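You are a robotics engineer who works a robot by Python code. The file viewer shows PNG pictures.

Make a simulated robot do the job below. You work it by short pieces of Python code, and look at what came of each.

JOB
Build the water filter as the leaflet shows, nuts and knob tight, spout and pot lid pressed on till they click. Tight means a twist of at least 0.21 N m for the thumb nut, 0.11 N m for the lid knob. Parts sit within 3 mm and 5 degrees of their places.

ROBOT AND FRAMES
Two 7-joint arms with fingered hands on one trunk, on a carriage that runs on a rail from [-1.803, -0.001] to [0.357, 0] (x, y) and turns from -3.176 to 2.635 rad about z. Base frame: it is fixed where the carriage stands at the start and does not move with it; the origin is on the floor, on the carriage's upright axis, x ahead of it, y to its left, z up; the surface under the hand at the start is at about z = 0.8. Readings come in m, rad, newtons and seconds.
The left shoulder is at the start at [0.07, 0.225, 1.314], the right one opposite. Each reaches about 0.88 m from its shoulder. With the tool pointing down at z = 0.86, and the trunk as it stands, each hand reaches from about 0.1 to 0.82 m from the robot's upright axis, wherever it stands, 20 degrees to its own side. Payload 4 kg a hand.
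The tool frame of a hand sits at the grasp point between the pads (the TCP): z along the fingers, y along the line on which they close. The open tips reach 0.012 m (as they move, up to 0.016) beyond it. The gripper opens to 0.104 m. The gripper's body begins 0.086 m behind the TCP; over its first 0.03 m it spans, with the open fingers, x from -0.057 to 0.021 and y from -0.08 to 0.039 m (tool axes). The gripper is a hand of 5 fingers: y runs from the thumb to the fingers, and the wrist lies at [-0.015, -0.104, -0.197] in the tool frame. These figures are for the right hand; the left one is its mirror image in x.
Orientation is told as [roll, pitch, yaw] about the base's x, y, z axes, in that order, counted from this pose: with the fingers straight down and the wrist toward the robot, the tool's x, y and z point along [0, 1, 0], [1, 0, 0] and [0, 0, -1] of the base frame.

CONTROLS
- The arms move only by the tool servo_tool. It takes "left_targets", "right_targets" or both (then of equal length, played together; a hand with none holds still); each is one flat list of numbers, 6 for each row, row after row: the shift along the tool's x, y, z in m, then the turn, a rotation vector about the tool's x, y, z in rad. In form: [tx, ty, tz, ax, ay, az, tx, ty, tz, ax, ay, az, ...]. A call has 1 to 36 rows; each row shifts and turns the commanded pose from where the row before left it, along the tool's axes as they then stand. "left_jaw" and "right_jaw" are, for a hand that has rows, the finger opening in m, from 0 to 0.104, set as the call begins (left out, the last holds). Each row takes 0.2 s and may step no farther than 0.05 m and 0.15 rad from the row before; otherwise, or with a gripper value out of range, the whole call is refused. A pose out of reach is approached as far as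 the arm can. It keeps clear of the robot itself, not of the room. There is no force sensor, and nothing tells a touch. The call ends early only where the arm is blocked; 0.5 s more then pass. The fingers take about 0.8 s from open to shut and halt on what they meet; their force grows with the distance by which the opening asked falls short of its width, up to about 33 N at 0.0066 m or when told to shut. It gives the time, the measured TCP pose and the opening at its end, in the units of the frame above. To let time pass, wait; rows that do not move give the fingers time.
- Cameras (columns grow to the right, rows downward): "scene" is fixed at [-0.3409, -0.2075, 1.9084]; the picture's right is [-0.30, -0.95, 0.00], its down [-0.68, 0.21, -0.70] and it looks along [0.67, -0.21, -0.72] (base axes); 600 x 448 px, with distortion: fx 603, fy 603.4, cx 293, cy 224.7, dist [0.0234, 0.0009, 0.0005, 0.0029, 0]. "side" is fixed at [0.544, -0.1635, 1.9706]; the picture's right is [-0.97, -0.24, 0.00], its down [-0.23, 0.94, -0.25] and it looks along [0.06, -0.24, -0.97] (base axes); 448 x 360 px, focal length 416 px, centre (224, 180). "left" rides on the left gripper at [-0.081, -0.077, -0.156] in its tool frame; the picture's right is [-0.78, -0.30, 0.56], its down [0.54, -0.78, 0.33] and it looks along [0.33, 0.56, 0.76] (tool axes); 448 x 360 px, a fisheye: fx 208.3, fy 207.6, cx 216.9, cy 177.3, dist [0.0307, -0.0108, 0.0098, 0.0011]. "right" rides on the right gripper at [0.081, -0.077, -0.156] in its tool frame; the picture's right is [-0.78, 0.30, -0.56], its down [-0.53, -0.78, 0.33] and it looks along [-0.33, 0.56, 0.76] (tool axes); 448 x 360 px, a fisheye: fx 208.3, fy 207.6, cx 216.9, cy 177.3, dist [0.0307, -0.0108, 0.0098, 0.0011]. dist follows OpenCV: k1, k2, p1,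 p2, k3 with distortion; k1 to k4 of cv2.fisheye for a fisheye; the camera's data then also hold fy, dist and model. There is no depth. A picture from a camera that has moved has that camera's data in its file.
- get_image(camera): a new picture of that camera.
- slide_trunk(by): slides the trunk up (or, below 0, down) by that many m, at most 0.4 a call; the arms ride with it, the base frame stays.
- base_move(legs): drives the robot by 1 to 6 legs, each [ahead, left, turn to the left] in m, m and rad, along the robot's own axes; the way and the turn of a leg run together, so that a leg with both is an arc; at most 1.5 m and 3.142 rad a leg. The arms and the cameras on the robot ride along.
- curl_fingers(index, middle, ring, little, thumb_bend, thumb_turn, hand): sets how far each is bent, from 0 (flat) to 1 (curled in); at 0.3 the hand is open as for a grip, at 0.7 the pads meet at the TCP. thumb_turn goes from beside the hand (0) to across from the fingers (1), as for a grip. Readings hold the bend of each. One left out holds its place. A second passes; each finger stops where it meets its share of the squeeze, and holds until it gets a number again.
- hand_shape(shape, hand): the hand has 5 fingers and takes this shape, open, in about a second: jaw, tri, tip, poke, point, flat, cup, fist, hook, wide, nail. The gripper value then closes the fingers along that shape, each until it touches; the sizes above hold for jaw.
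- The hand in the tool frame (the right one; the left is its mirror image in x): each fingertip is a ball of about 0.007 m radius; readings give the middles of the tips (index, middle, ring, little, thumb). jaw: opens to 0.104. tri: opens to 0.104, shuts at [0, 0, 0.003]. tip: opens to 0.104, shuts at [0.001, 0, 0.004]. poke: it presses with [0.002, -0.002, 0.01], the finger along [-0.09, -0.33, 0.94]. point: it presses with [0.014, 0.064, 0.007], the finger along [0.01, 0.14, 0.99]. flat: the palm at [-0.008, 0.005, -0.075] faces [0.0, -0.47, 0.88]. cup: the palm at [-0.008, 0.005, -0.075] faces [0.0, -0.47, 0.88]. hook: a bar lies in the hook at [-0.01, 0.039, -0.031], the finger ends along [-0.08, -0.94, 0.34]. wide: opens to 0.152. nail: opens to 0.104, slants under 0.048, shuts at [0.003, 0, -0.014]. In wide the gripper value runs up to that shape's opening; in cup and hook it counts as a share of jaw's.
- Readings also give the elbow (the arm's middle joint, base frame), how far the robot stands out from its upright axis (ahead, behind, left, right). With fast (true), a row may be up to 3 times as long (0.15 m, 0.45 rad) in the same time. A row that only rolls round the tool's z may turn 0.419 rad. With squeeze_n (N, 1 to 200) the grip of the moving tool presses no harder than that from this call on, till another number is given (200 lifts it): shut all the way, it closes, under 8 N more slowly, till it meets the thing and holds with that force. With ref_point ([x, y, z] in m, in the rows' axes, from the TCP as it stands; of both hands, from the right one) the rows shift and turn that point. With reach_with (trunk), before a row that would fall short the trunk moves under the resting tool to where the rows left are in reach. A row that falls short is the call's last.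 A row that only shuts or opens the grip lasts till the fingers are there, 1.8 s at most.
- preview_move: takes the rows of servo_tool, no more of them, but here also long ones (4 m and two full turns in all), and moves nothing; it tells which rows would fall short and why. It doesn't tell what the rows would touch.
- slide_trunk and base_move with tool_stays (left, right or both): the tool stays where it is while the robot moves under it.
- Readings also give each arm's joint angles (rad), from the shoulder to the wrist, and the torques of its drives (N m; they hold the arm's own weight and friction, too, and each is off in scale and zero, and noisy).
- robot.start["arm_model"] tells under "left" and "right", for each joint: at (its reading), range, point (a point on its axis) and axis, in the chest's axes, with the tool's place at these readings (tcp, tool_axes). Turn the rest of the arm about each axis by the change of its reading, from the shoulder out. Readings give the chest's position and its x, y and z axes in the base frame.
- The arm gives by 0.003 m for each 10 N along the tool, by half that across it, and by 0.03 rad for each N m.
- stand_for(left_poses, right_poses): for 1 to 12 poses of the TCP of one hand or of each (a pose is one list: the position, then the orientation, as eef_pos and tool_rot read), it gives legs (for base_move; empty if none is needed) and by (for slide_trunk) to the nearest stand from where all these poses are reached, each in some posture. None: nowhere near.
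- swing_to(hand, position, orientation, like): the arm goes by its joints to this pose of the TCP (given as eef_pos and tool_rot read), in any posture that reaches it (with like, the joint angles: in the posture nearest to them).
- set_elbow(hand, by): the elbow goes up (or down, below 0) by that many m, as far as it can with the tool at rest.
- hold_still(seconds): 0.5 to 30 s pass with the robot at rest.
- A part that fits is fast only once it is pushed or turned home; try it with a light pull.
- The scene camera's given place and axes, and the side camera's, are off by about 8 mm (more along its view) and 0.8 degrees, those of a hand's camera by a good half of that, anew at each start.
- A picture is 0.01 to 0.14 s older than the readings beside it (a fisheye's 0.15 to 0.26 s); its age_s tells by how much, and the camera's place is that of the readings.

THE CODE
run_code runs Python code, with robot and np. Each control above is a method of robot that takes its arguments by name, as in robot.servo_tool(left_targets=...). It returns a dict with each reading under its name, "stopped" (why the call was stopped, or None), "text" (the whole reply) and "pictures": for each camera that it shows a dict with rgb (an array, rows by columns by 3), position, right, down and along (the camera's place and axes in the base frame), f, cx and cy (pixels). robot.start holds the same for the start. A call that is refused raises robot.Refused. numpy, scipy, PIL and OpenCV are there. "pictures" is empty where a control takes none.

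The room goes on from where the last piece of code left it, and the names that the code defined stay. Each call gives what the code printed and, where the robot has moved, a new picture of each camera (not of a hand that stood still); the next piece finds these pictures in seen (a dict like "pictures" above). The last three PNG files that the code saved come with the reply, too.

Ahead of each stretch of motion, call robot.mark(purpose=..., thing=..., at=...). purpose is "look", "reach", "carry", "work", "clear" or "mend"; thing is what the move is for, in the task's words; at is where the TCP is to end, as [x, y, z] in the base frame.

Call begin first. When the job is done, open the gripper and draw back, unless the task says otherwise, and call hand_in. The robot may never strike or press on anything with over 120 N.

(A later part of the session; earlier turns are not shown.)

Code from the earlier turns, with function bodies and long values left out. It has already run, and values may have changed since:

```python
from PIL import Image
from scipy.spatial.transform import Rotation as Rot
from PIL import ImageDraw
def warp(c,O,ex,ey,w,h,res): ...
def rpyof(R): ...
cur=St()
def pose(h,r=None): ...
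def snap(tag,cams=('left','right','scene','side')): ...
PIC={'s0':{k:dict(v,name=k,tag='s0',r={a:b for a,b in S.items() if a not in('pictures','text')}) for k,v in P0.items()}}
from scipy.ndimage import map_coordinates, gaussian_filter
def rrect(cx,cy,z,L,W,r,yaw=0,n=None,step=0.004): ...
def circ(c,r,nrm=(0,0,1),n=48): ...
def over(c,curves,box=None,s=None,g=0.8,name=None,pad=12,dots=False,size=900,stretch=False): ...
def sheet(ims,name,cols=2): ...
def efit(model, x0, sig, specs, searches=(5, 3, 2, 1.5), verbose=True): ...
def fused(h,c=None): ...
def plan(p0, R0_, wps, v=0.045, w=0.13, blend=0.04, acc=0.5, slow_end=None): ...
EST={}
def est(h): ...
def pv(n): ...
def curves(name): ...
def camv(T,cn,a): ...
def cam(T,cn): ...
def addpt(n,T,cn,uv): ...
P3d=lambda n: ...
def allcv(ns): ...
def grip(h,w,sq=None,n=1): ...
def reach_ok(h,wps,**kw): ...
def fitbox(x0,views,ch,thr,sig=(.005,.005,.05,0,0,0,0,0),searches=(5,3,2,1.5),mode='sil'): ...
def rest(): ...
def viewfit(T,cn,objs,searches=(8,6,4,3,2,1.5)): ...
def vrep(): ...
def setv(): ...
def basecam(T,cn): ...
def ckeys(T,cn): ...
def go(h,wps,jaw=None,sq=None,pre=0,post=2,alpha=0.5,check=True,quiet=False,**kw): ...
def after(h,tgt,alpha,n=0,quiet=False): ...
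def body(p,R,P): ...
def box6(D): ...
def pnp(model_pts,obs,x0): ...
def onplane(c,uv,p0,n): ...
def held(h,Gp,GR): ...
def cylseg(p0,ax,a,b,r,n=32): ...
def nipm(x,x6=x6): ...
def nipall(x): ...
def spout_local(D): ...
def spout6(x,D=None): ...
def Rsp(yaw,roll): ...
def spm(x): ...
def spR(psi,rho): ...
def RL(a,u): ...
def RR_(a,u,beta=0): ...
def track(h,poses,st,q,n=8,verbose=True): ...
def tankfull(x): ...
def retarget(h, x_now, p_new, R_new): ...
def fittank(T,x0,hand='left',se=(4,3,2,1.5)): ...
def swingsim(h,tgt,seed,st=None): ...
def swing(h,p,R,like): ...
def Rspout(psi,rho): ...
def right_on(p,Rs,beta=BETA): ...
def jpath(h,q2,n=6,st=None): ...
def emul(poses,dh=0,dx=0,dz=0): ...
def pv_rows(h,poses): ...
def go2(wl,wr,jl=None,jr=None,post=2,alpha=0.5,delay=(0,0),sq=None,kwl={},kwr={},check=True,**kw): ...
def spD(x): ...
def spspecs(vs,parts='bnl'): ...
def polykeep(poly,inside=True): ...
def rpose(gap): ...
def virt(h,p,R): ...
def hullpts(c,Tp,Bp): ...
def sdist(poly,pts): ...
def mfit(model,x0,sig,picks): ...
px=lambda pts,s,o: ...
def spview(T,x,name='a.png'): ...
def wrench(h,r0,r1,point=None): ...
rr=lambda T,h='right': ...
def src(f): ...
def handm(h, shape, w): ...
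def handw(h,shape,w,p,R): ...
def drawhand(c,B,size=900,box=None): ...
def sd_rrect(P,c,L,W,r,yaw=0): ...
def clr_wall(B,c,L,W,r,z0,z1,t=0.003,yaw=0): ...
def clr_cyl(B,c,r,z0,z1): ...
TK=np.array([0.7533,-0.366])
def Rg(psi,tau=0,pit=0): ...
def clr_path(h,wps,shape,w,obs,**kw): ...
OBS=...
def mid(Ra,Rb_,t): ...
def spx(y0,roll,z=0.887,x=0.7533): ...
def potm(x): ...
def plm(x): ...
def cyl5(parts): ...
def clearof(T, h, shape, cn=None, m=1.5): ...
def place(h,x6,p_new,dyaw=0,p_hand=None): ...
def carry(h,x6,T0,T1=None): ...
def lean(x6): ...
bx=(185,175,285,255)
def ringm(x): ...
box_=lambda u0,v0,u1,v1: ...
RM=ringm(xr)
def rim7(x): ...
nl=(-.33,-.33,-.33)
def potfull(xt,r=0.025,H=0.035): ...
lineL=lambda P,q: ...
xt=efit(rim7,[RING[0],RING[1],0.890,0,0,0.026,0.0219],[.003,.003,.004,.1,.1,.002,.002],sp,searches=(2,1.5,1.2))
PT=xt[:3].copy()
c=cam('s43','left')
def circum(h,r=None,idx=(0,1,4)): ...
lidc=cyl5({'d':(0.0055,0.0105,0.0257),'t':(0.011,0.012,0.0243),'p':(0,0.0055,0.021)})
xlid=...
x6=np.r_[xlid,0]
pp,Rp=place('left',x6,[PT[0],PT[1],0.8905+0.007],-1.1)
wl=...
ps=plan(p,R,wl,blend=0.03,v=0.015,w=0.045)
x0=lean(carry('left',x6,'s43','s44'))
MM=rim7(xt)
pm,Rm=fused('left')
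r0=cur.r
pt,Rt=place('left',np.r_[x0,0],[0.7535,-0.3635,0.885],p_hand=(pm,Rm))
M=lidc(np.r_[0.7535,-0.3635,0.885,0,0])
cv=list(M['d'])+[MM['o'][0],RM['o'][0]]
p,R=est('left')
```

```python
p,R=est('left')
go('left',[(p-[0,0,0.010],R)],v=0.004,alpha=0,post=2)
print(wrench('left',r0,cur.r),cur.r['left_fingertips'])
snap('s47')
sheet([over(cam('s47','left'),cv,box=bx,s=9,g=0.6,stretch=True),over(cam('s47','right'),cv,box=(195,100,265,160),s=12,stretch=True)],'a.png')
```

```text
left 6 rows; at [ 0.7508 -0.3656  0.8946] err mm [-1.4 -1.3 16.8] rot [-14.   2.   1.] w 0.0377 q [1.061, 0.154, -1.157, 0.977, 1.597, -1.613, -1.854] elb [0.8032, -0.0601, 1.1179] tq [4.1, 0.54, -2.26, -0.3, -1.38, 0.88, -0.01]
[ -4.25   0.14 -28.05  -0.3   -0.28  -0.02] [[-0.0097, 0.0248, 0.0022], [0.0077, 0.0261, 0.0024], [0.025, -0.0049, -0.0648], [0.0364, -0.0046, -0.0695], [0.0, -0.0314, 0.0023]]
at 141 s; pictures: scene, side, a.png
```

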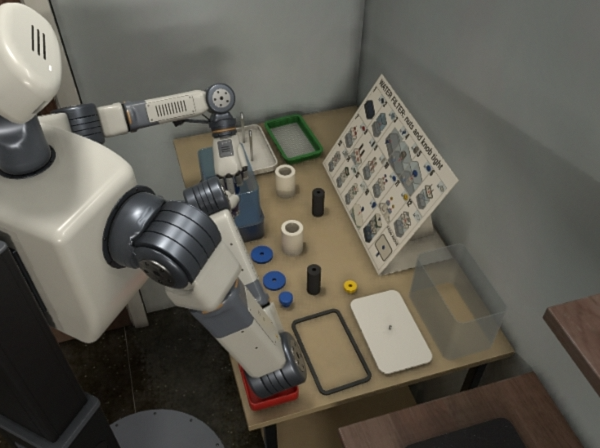

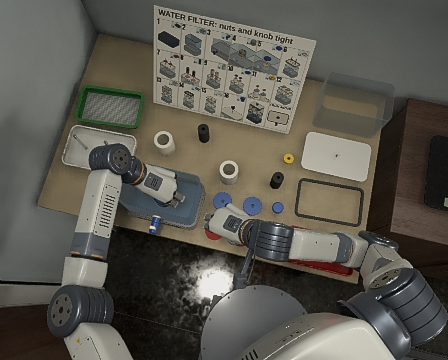

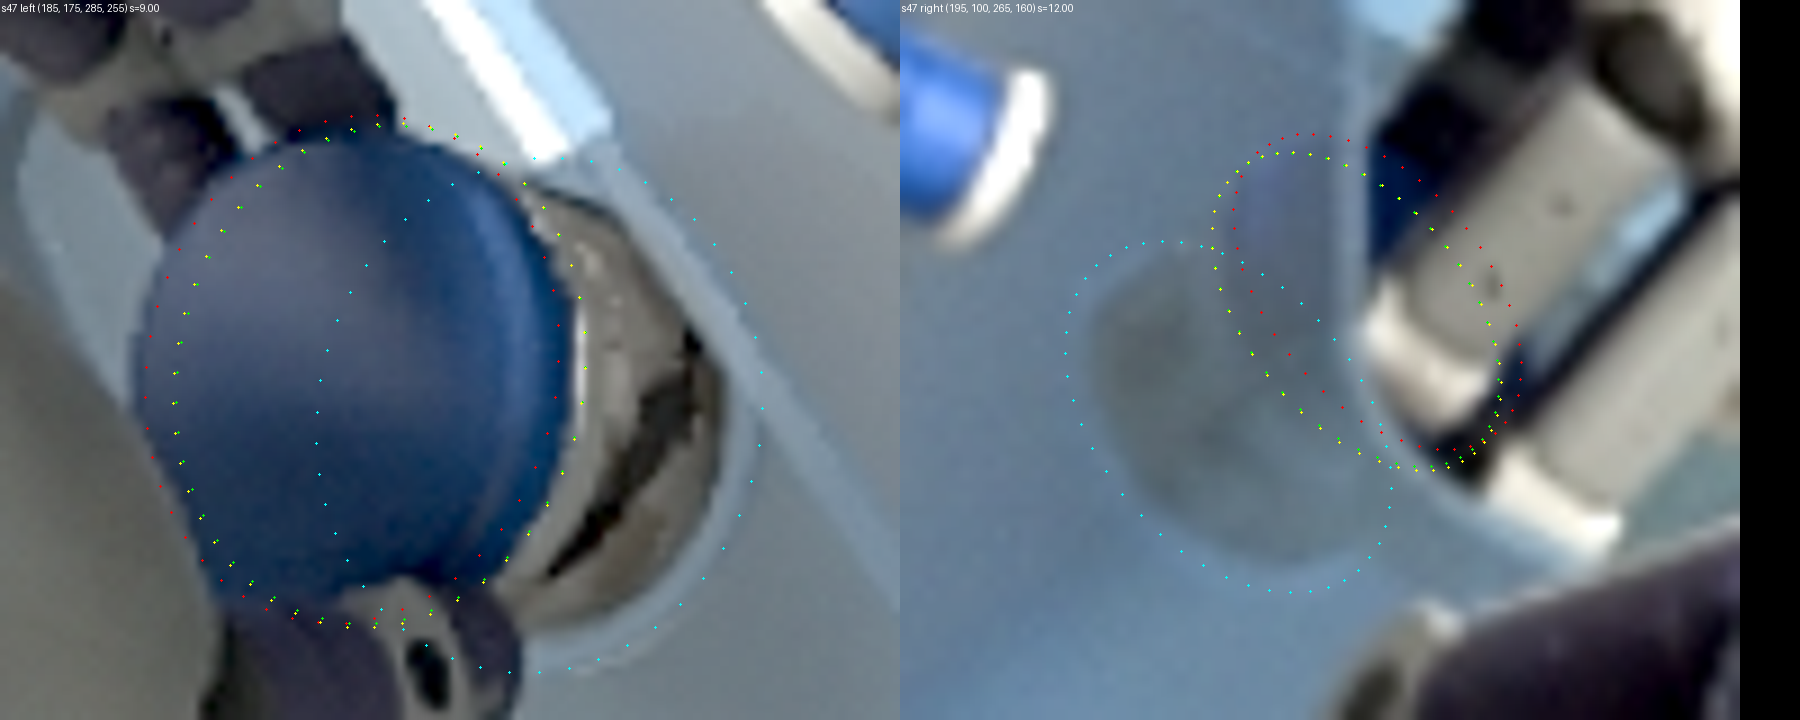

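```python
p,R=est('left')
go('left',[(np.r_[p[:2]+[-0.0003,-0.0004],0.9005],R)],v=0.008,alpha=0,post=3)
print(wrench('left',r0,cur.r),cur.r['left_fingertips'])
snap('s48')
sheet([over(cam(T,'left'),cv[-1:],box=bx,s=9,g=0.6,stretch=True) for T in ('s47','s48')]+[over(cam(T,'right'),cv[-1:],box=(195,100,265,160),s=12,stretch=True) for T in ('s45','s48')],'a.png')
```

```text
left 7 rows; at [ 0.7505 -0.3646  0.9008] err mm [-1.4  0.1  0.3] rot [ 0.  1. -0.] w 0.0367 q [1.066, 0.161, -1.152, 1.002, 1.597, -1.628, -1.827] elb [0.8047, -0.0592, 1.1191] tq [20.21, -1.97, 5.47, 2.43, 0.94, -0.09, 0.22]
[-0.    0.32  2.28  0.04 -0.05 -0.15] [[-0.0099, 0.0266, 0.0029], [0.0082, 0.0265, 0.0031], [0.025, -0.0049, -0.0648], [0.0364, -0.0046, -0.0695], [-0.0006, -0.0303, 0.0031]]
at 143 s; pictures: scene, left, side, a.png
```

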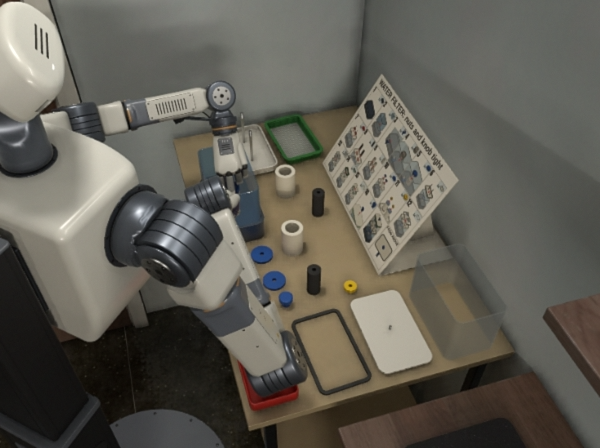

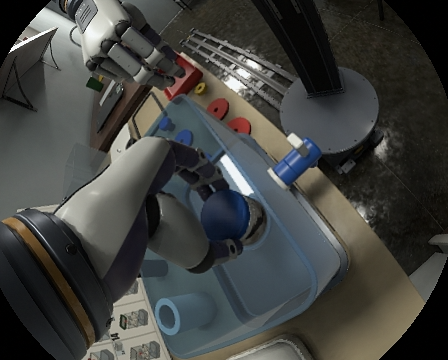

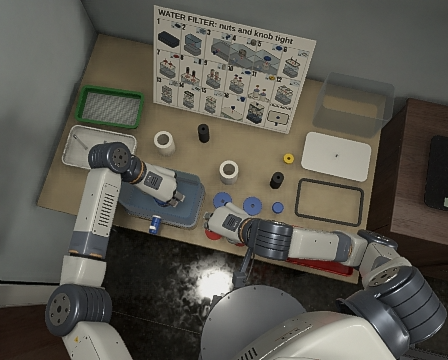

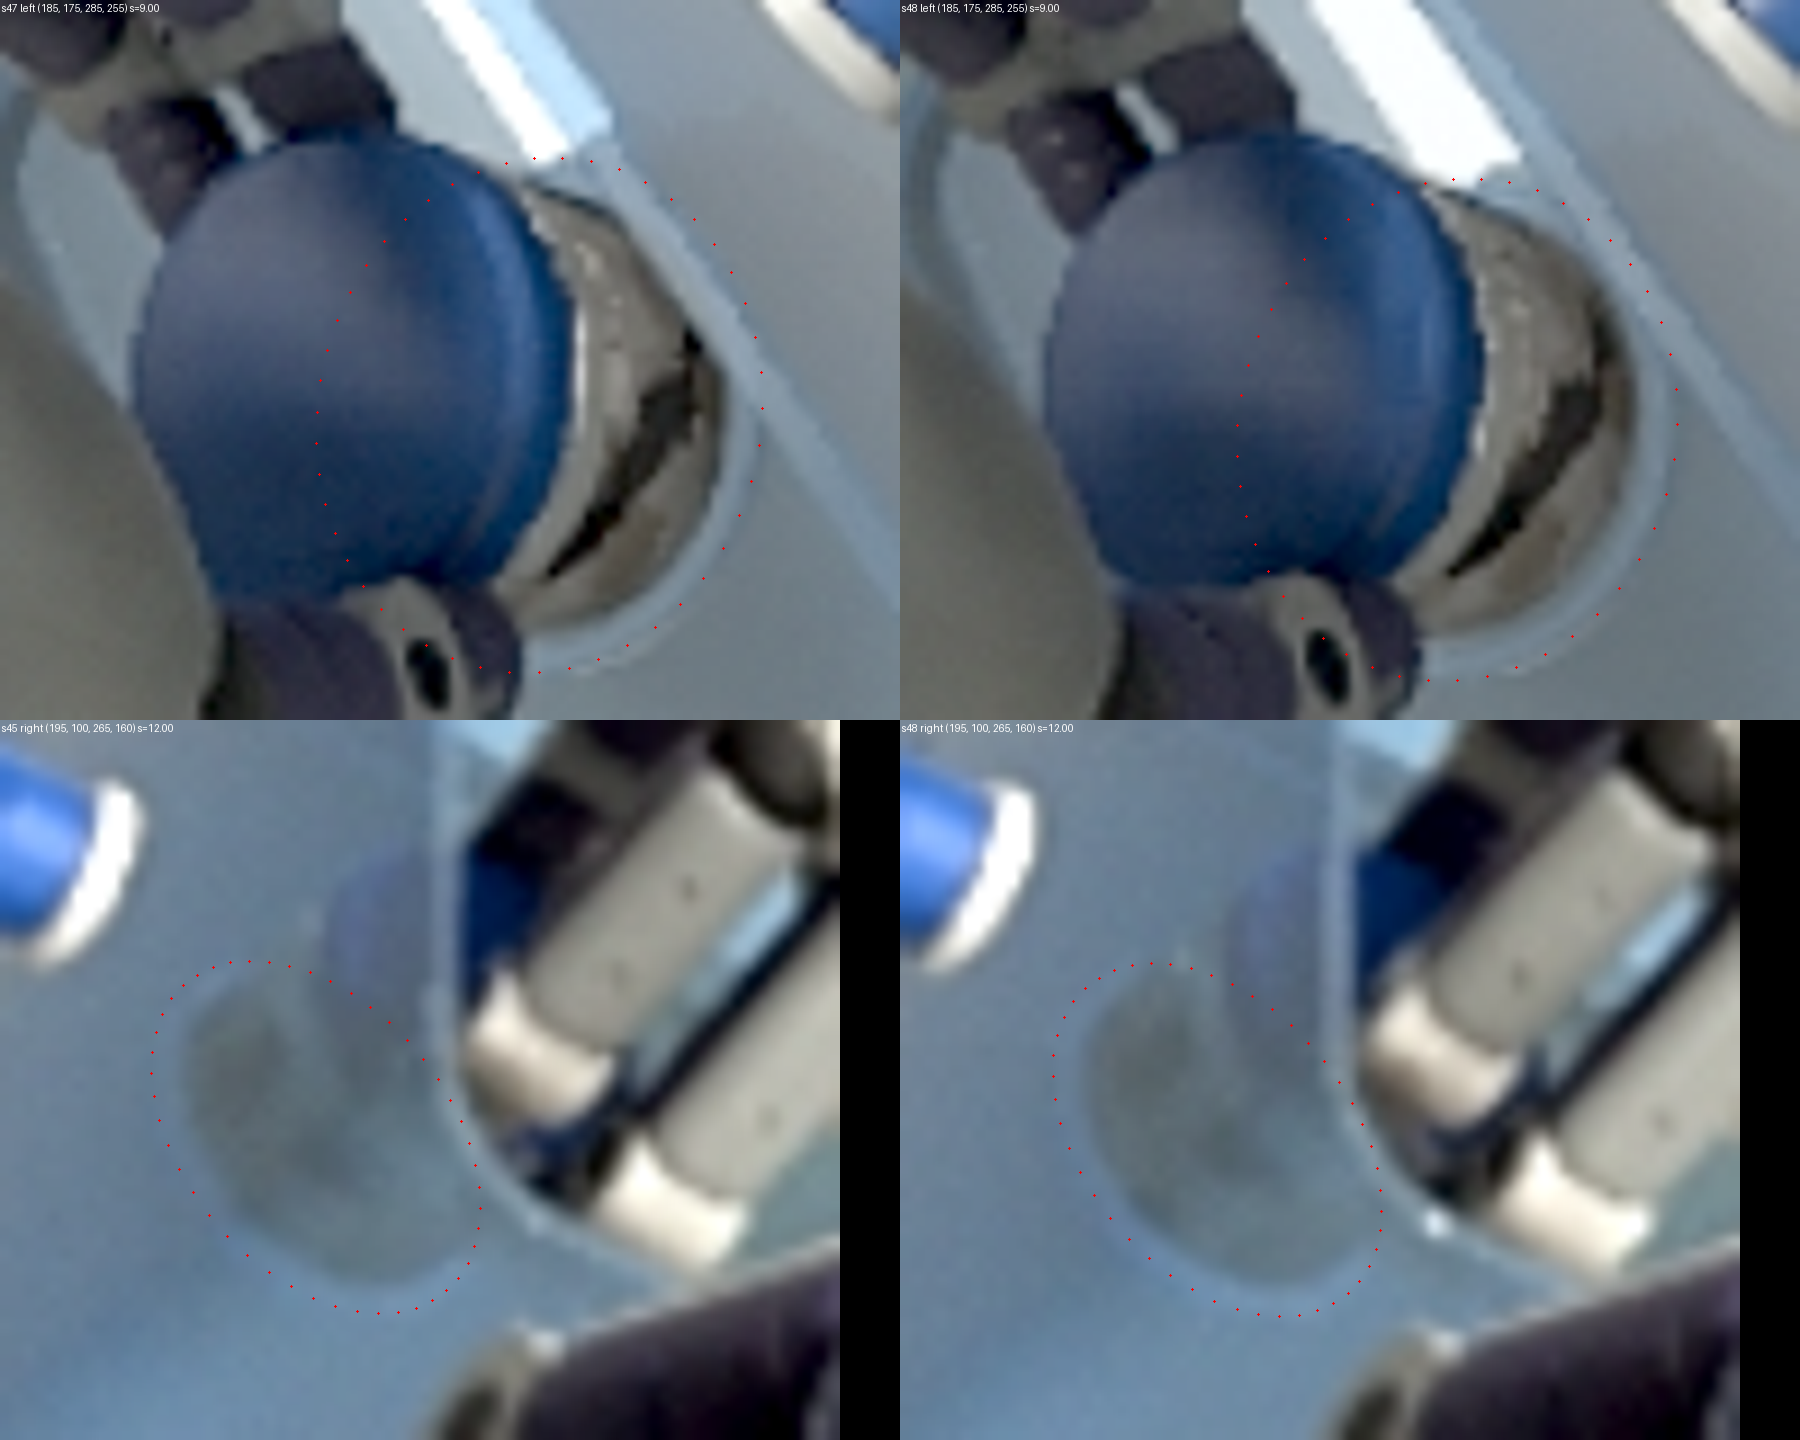

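```python
def prof(T,ch,v0,v1,u0,u1):
    I=gaussian_filter(PIC[T]['left']['rgb'].astype(float)@np.array(ch),0.5); u=np.arange(u0,u1,0.1)
    return u,np.mean([map_coordinates(I,[np.full_like(u,v),u],order=3) for v in np.arange(v0,v1,0.5)],0)
def edge_u(T,ch,v0,v1,u0,u1):
    u,pr=prof(T,ch,v0,v1,u0,u1); g=np.gradient(pr); g=np.clip(g-0.5*g.max(),0,None); return (g*u).sum()/g.sum()
for T in ('s44','s45','s46','s47','s48'):
    e1=edge_u(T,(1,0,-1),214,220,244,254) if T!='s44' else 0
    e1b=edge_u(T,(1,0,-1),226,230,241,251) if T!='s44' else 0
    e2=edge_u(T,(1,1,1),218,222,259,268)
    e3=edge_u(T,(-1,-1,-1),226,230,250,260)
    e4=edge_u(T,(-1,0,1),218,222,262,272)
    print(T,np.round([e1,e2,e2-e1,e1b,e3,e3-e1b,e4,e4-e1],2),np.round(pose('left',PIC[T]['left']['r'])[0],4))
```

```text
s44 [  0.   264.62 264.62   0.   256.85 256.85 269.45 269.45] [ 0.7529 -0.3645  0.9085]
s45 [249.28 266.38  17.1  246.69 251.71   5.03 266.24  16.96] [ 0.752  -0.3645  0.898 ]
s46 [248.15 265.72  17.58 246.06 251.21   5.15 265.67  17.52] [ 0.7508 -0.3643  0.8958]
s47 [248.01 265.37  17.35 246.16 250.92   4.76 265.59  17.57] [ 0.7517 -0.3652  0.8943]
s48 [249.3  266.48  17.18 246.7  251.52   4.82 266.64  17.33] [ 0.7505 -0.3649  0.9007]
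at 143 s; pictures: none, as the robot has not moved
```

```python
p,R=est('left')
go('left',[(p+[0.0012,0,0],R),(np.r_[p[:2]+[0.0012,0],0.8955],R)],v=0.003,blend=0,alpha=0,post=1)
print(wrench('left',r0,cur.r))
p,R=est('left')
robot.mark(purpose='clear',thing='pot lid',at=[0.84,-0.37,1.0])
Rv=Rg(-2.2,0.2)
wl=[(p+[0,0,0.095],R),(np.array([0.84,-0.37,1.0]),Rv)]
clr_path('left',wl,'tri',0.064,OBS,blend=0.02)
go('left',wl,jaw=0.064,pre=2,blend=0.02,v=0.04,acc=0.35)
snap('s49')
def lid7(x):
    R=Rot.from_rotvec([x[3],x[4],0]).as_matrix(); return {'d':(body(x[:3],R,circ((0,0,0),x[5])),body(x[:3],R,circ((0,0,-0.005),x[5])))}
xq=efit(lid7,[0.7535,-0.364,0.896,0,0,0.025],[.003,.003,.004,.05,.05,.001],[(cam('s49',cn),'d','sil',(-1,-.3,1),5) for cn in ('left','right','side')],searches=(3,2,1.5))
sheet([over(cam('s49',cn),list(lid7(xq)['d'])+[RM['o'][0],circ((xq[0],xq[1],0.8555),0.025)],size=800,stretch=True,g=0.6) for cn in ('left','right')],'a.png')
```

```text
left 5 rows; at [ 0.7517 -0.3643  0.8971] err mm [-1.4  0.3  1.6] rot [-0.  1.  1.] w 0.0367 q [1.063, 0.159, -1.152, 0.991, 1.595, -1.627, -1.838] elb [0.8041, -0.0582, 1.1164] tq [19.39, -1.15, 3.69, 2.16, 0.64, 0.09, 0.08]
[-0.28  0.11 -1.65 -0.05 -0.1  -0.22]
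left 32 {'tank': (0.009, array([ 0.753, -0.365,  0.903])), 'stand': (0.031, array([ 0.753, -0.365,  0.903])), 'spout': (0.049, array([ 0.753, -0.365,  0.903])), 'wall': (0.19, array([ 0.817, -0.369,  0.997])), 'rods': (0.143, array([ 0.84, -0.37,  1.  ])), 'plate': (0.12, array([ 0.753, -0.365,  0.903]))}
left 17 rows; at [ 0.8381 -0.3703  1.002 ] err mm [-1.9 -0.3  2. ] rot [-3. -1. -5.] w 0.0624 q [1.035, 0.499, -0.983, 1.51, 1.328, -1.194, -0.733] elb [0.8572, 0.0417, 1.1263] tq [18.54, 1.31, 6.23, 2.39, 0.53, 0.96, 0.1]
x [ 0.7538 -0.3636  0.9001  0.017   0.0383  0.0254] 
sd [0.0002 0.0002 0.0004 0.0187 0.0158 0.0001] 
 [('s49', 'left', 'd', 48, 0.08), ('s49', 'right', 'd', 48, 0.28), ('s49', 'side', 'd', 48, 0.22)]
at 148 s; pictures: scene, left, side, a.png
```

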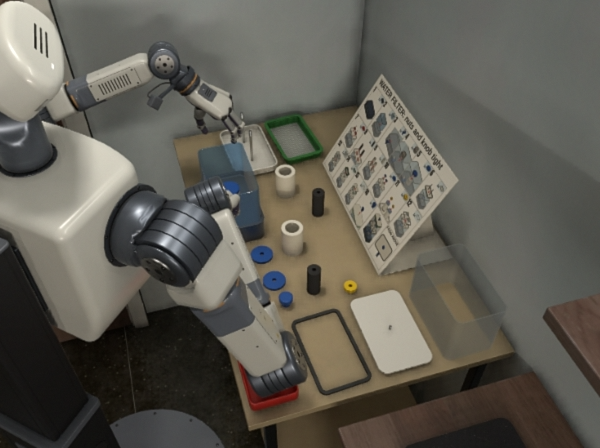

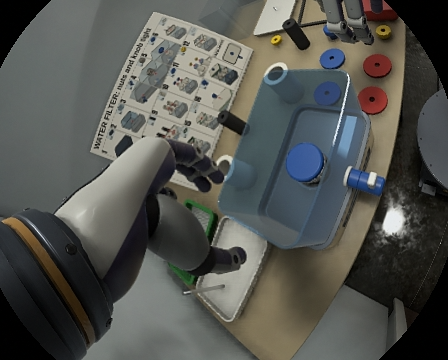

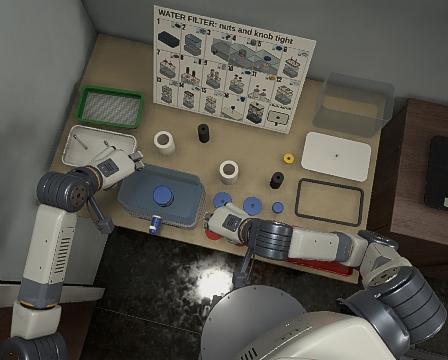

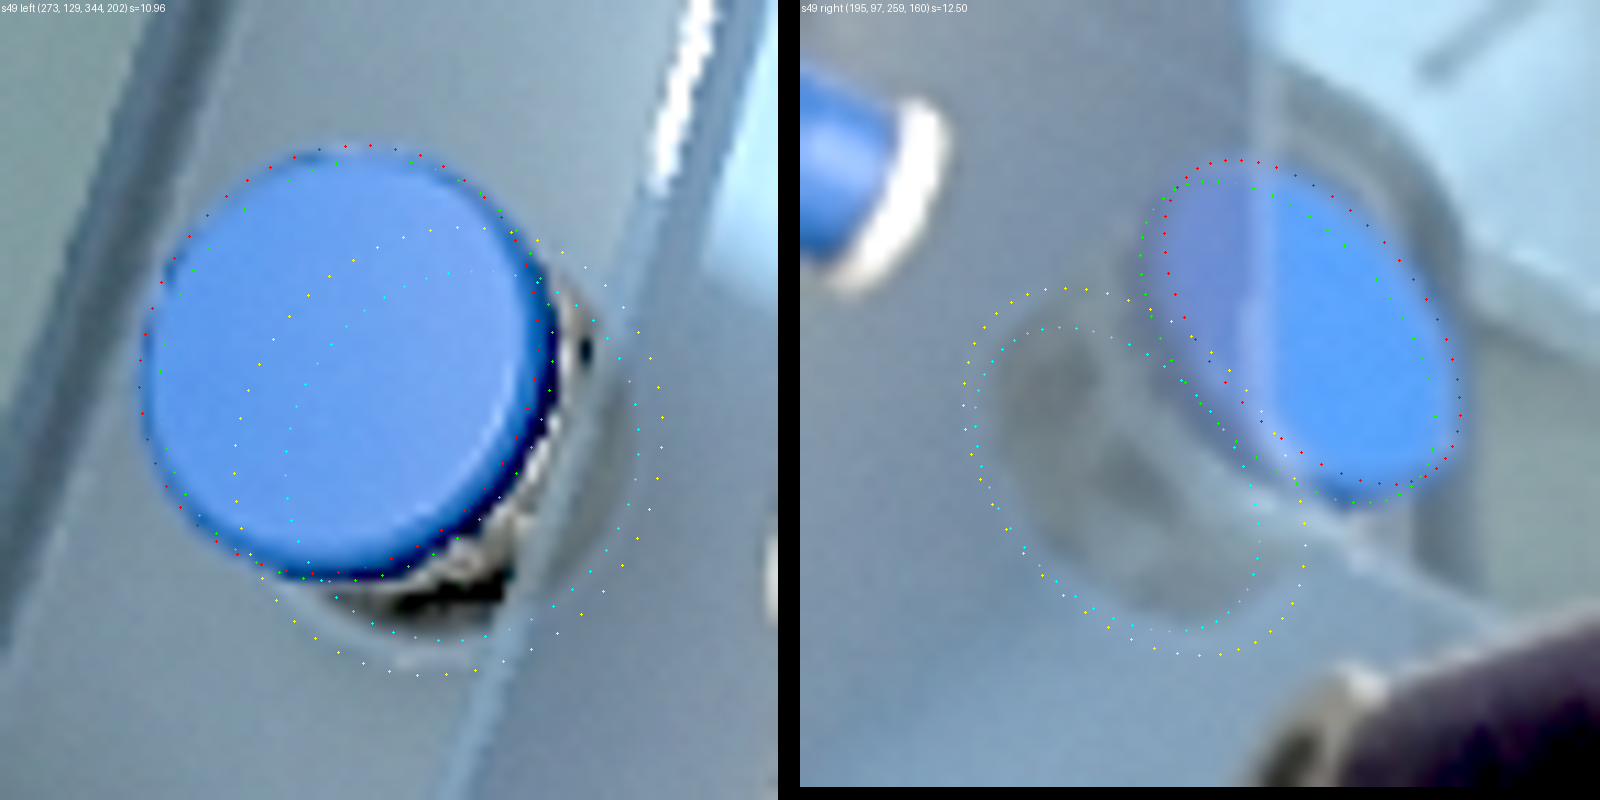

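```python
def wr_(T,cn,O,n,res=0.0002,w=400):
    c=cam(T,cn); d=np.array(O)-c['position']; d/=np.linalg.norm(d); ex=np.cross(d,[0,0,1.]); ex/=np.linalg.norm(ex); ey=np.cross(d,ex)
    im=warp(c,np.array(O)-ex*res*w/2-ey*res*w/2,ex,ey,w,w,res).astype(float); return im
def st_(im,lo=None,hi=None):
    lo,hi=np.percentile(im,[1,80]) if lo is None else (lo,hi); return Image.fromarray(np.uint8(255*np.clip((im-lo)/(hi-lo),0,1))).resize((800,800),Image.BICUBIC)
ims=[st_(wr_(T,'right',[0.7535,-0.364,0.875],0)) for T in ('s39','s49')]+[st_(wr_(T,'left',[0.7535,-0.364,0.875],0)) for T in ('s39','s49')]
for im in ims:
    d=ImageDraw.Draw(im)
    for k in range(0,800,100): d.line([0,k,800,k],fill=(255,255,0)); d.line([k,0,k,800],fill=(255,255,0))
sheet(ims,'a.png')
for V in ([('s39','left'),('s39','right'),('s33','side')],[('s40','left'),('s40','side')]):
    _=efit(lid7,[0.9895,-0.3364,0.814,0,0,0.025] if len(V)==3 else [0.9176,-0.351,0.814,0,0,0.025],[.003,.003,.004,.05,.05,.001],[(cam(T,cn),'d','sil',(-1,-.3,1),5) for T,cn in V],searches=(3,2,1.5))
```

```text
x [ 0.9891 -0.3362  0.8144 -0.0003 -0.0331  0.0253] 
sd [0.0004 0.0003 0.0006 0.022  0.0196 0.0002] 
 [('s39', 'left', 'd', 48, 0.04), ('s39', 'right', 'd', 48, 0.17), ('s33', 'side', 'd', 48, 0.05)]
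x [ 0.9176 -0.3514  0.8128  0.0329 -0.0255  0.0255] 
sd [0.0002 0.0004 0.0006 0.0164 0.0164 0.0002] 
 [('s40', 'left', 'd', 48, 0.07), ('s40', 'side', 'd', 48, 0.18)]
at 148 s; pictures: a.png
```

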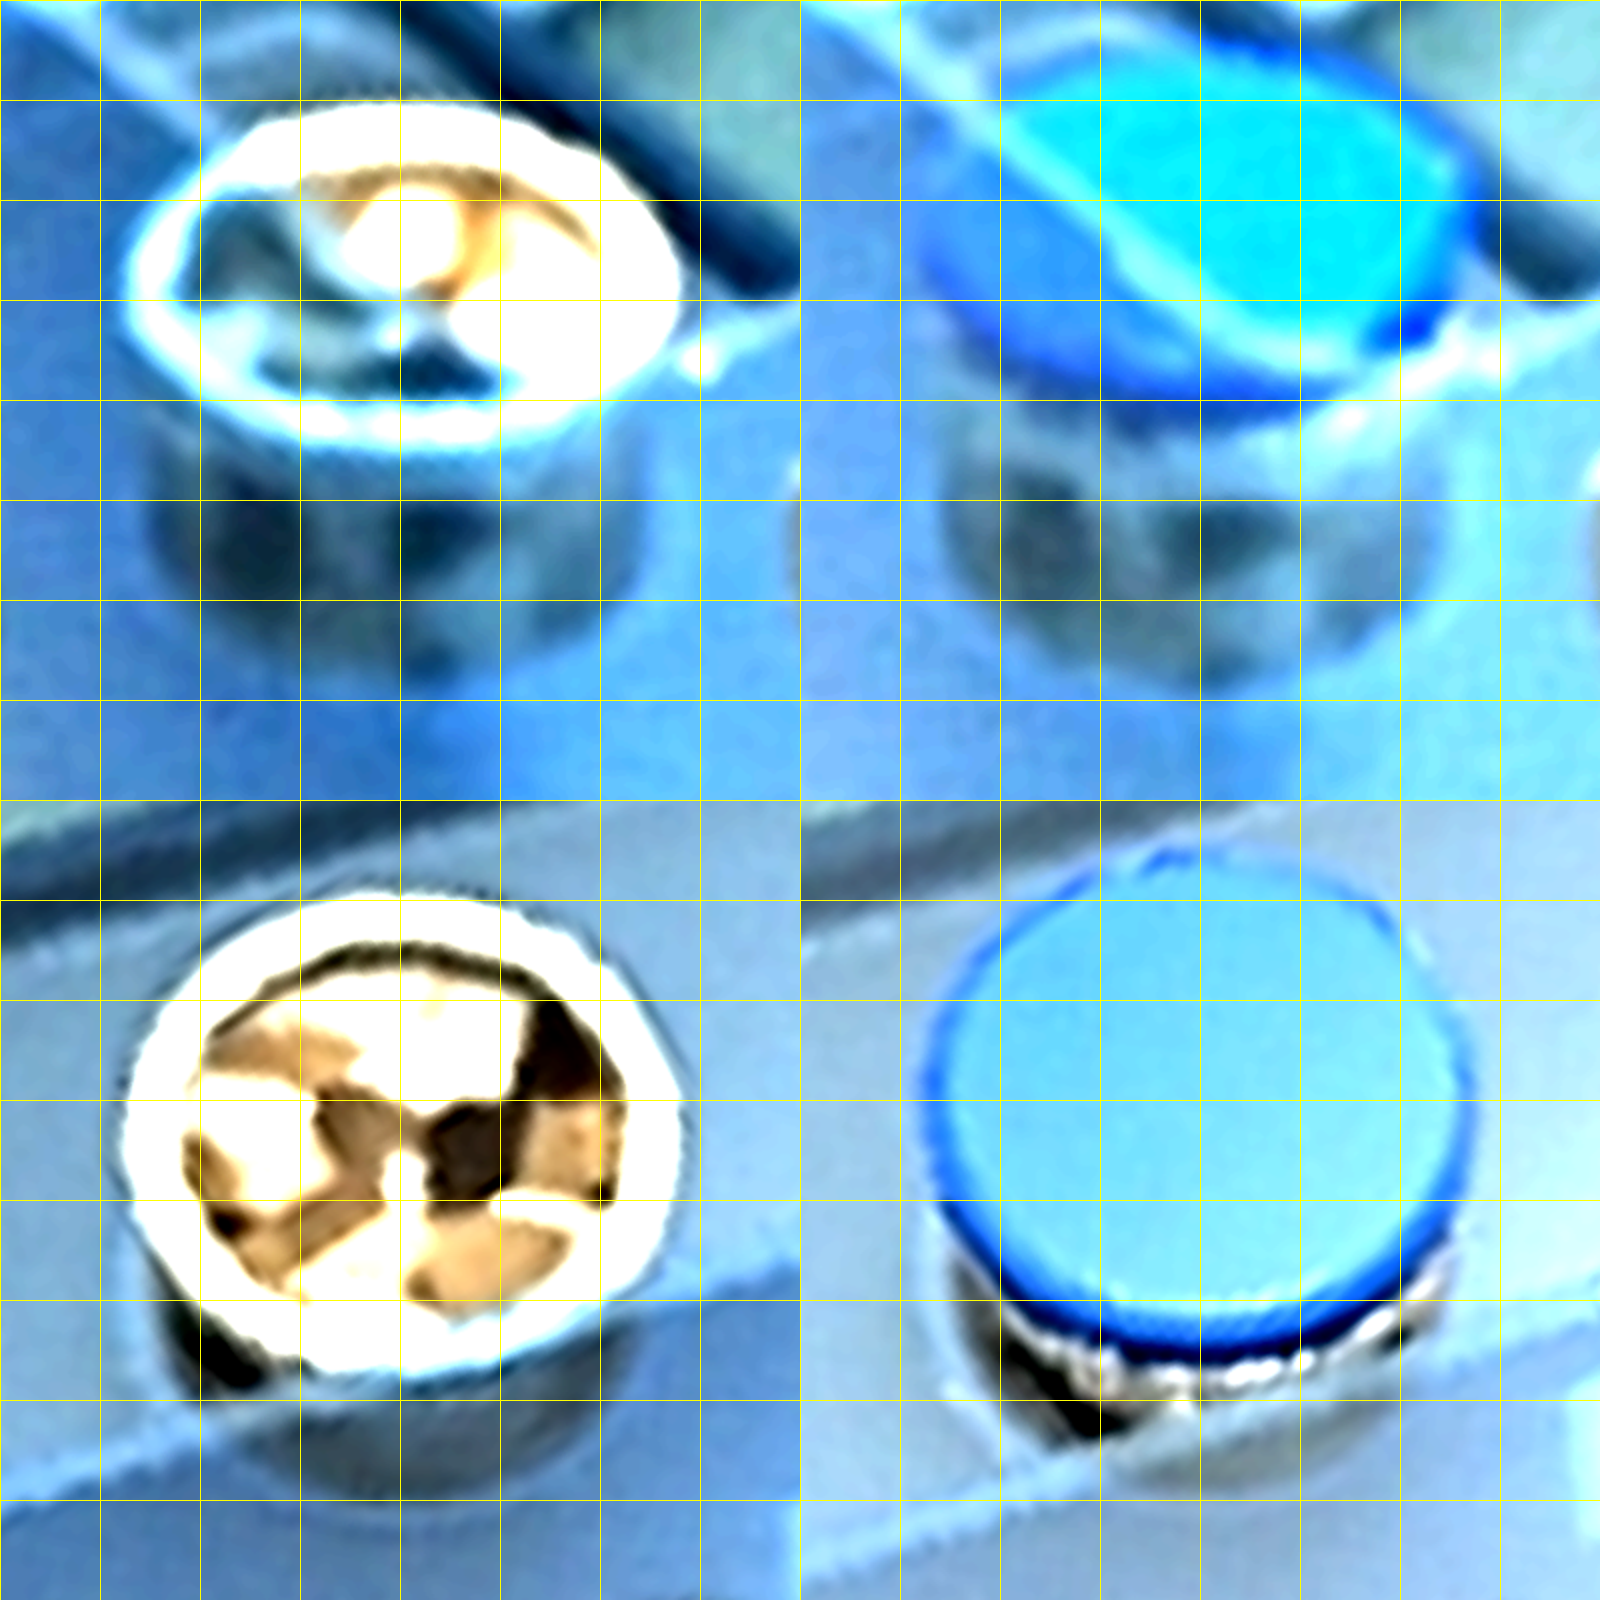

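```python
def plc(x,z): return rrect(x[0],x[1],z,x[3],x[4],0.018,x[2])
xpl=np.array([0.982,-0.466,0.03,0.196,0.121])
V=[('s34','left'),('s33','left'),('s40','left'),('s32','right'),('s17','left'),('s22','right')]
ims=[over(cam(T,cn),[plc(xpl,0.826),plc(xpl,0.802),np.array([[1.0256,-0.464,0.912]]),np.array([[0.938,-0.467,0.914]])],size=700,pad=8,g=0.8) for T,cn in V]
sheet(ims,'a.png',3)
```

```text
at 148 s; pictures: none, as the robot has not moved
```

View /tmp/a.png

```text
The path /tmp/a.png does not exist. Please provide a valid path.
```

```python
import os; print(os.getcwd(), len(ims), [i.size for i in ims]); sheet(ims,'c.png',3); print(os.path.getsize('c.png'))
```

```text
/workdir/runs/start0 6 [(700, 679), (700, 677), (700, 700), (577, 700), (700, 631), (552, 700)]
1586482
at 148 s; pictures: none, as the robot has not moved
```

```python
sheet(ims[:4],'a.png',2); sheet(ims[4:],'b.png',2)
```

```text
at 148 s; pictures: a.png, b.png
```

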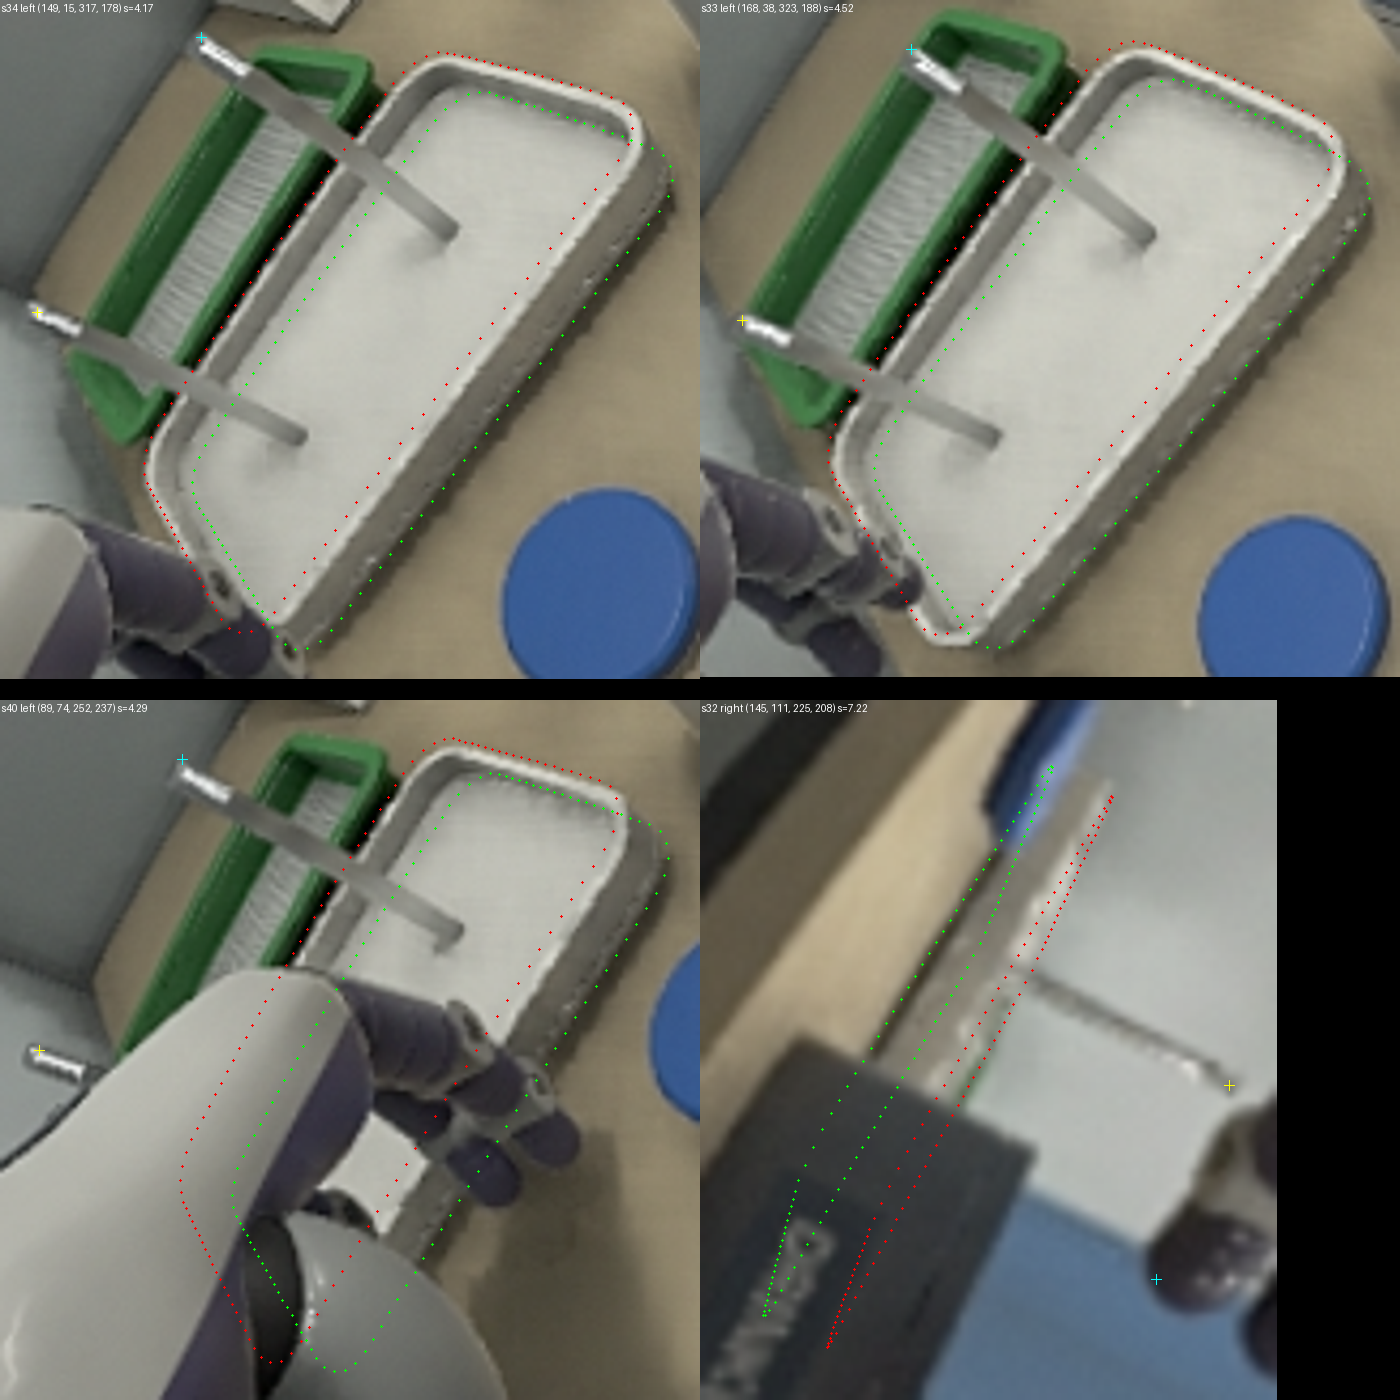

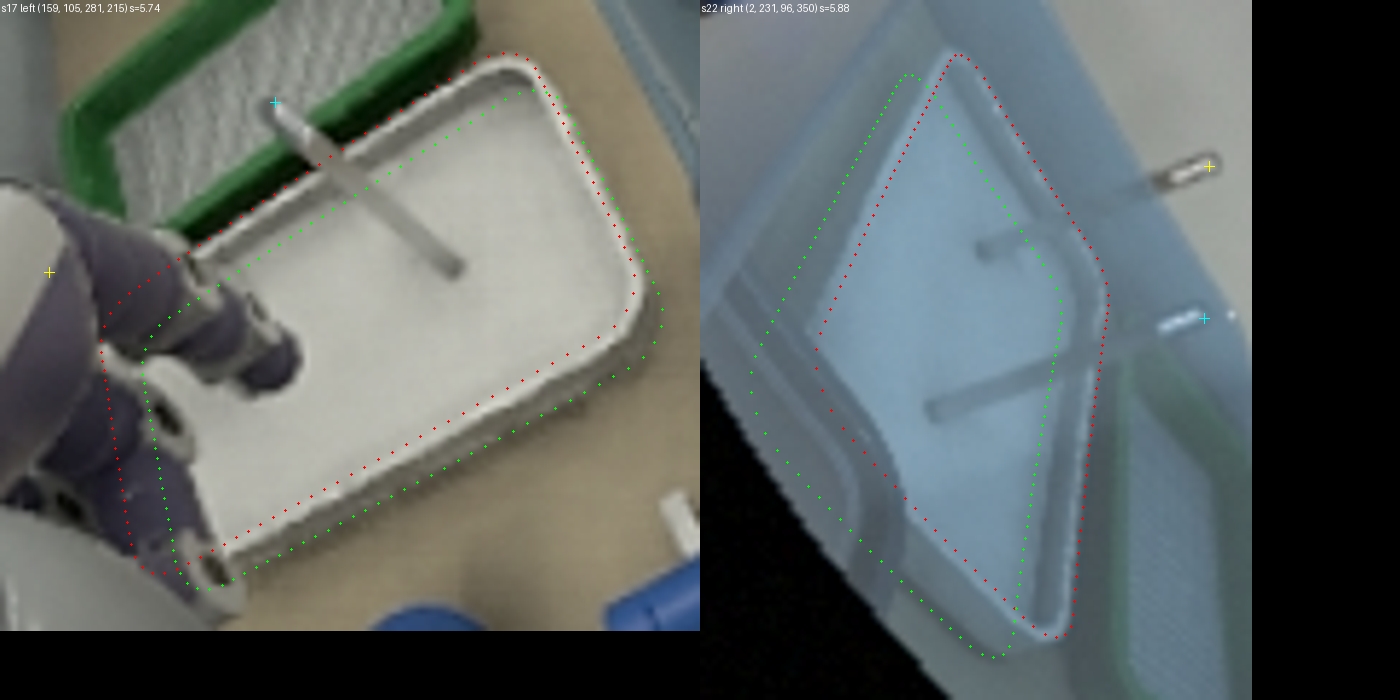

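```python
def platem(x):
    cx,cy,yaw,zt_,L,W,r,t,zf,zb=x
    return {'o':(rrect(cx,cy,zt_,L,W,r,yaw),rrect(cx,cy,zb,L,W,r,yaw)),'i':(rrect(cx,cy,zt_,L-2*t,W-2*t,r-t,yaw),rrect(cx,cy,zf,L-2*t,W-2*t,r-t,yaw)),'f':(rrect(cx,cy,zf,L-2*t,W-2*t,r-t,yaw),rrect(cx,cy,zf-0.001,L-2*t,W-2*t,r-t,yaw))}
sp=[]
for T,cn,sh in [('s34','left','tri'),('s33','left','tri'),('s40','left','tri'),('s17','left','tip'),('s49','left','tri'),('s39','left','tri')]:
    kp=clearof(T,cn,sh,m=3); c=cam(T,cn)
    sp+=[(c,'o','top','lum',8,kp),(c,'i','topfar',nl,6,kp),(c,'f','topfar','lum',6,kp)]
for T in ('s33','s34'): sp+=[(cam(T,'side'),'o','top','lum',8)]
xP=efit(platem,[0.983,-0.464,0.03,0.822,0.198,0.123,0.02,0.003,0.812,0.802],[.003,.003,.02,.003,.004,.004,.003,.001,.003,1e-4],sp,searches=(3,2,1.5,1.2))
MP=platem(xP)
ims=[over(cam(T,cn),[MP['o'][0],MP['o'][1],MP['f'][0]],size=900,pad=8,g=0.8) for T,cn in [('s34','left'),('s17','left')]]
sheet(ims,'a.png',2)
over(cam('s34','left'),[np.zeros((1,3))],box=(145,10,275,130),s=10,name='b.png');
```

```text
x [ 0.9835 -0.4648  0.0313  0.8229  0.2005  0.1257  0.0218  0.0051  0.811   0.802 ] 
sd [0.0001 0.0002 0.0017 0.0002 0.0003 0.0002 0.0006 0.0002 0.0003 0.0001] 
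 [('s34', 'left', 'o', 99, 0.2), ('s34', 'left', 'i', 66, 0.19), ('s34', 'left', 'f', 67, 0.3), ('s33', 'left', 'o', 96, 0.38), ('s33', 'left', 'i', 57, 0.68), ('s33', 'left', 'f', 59, 0.51), ('s40', 'left', 'o', 53, 0.33), ('s40', 'left', 'i', 36, 0.23), ('s40', 'left', 'f', 35, 0.28), ('s17', 'left', 'o', 76, 0.3), ('s17', 'left', 'i', 23, 0.13), ('s17', 'left', 'f', 23, 0.23), ('s49', 'left', 'o', 91, 0.48), ('s49', 'left', 'i', 38, 0.21), ('s49', 'left', 'f', 37, 0.18), ('s39', 'left', 'o', 97, 0.17), ('s39', 'left', 'i', 40, 0.13), ('s39', 'left', 'f', 40, 0.19), ('s33', 'side', 'o', 120, 0.16), ('s34', 'side', 'o', 120, 0.15)]
at 148 s; pictures: a.png, b.png
```

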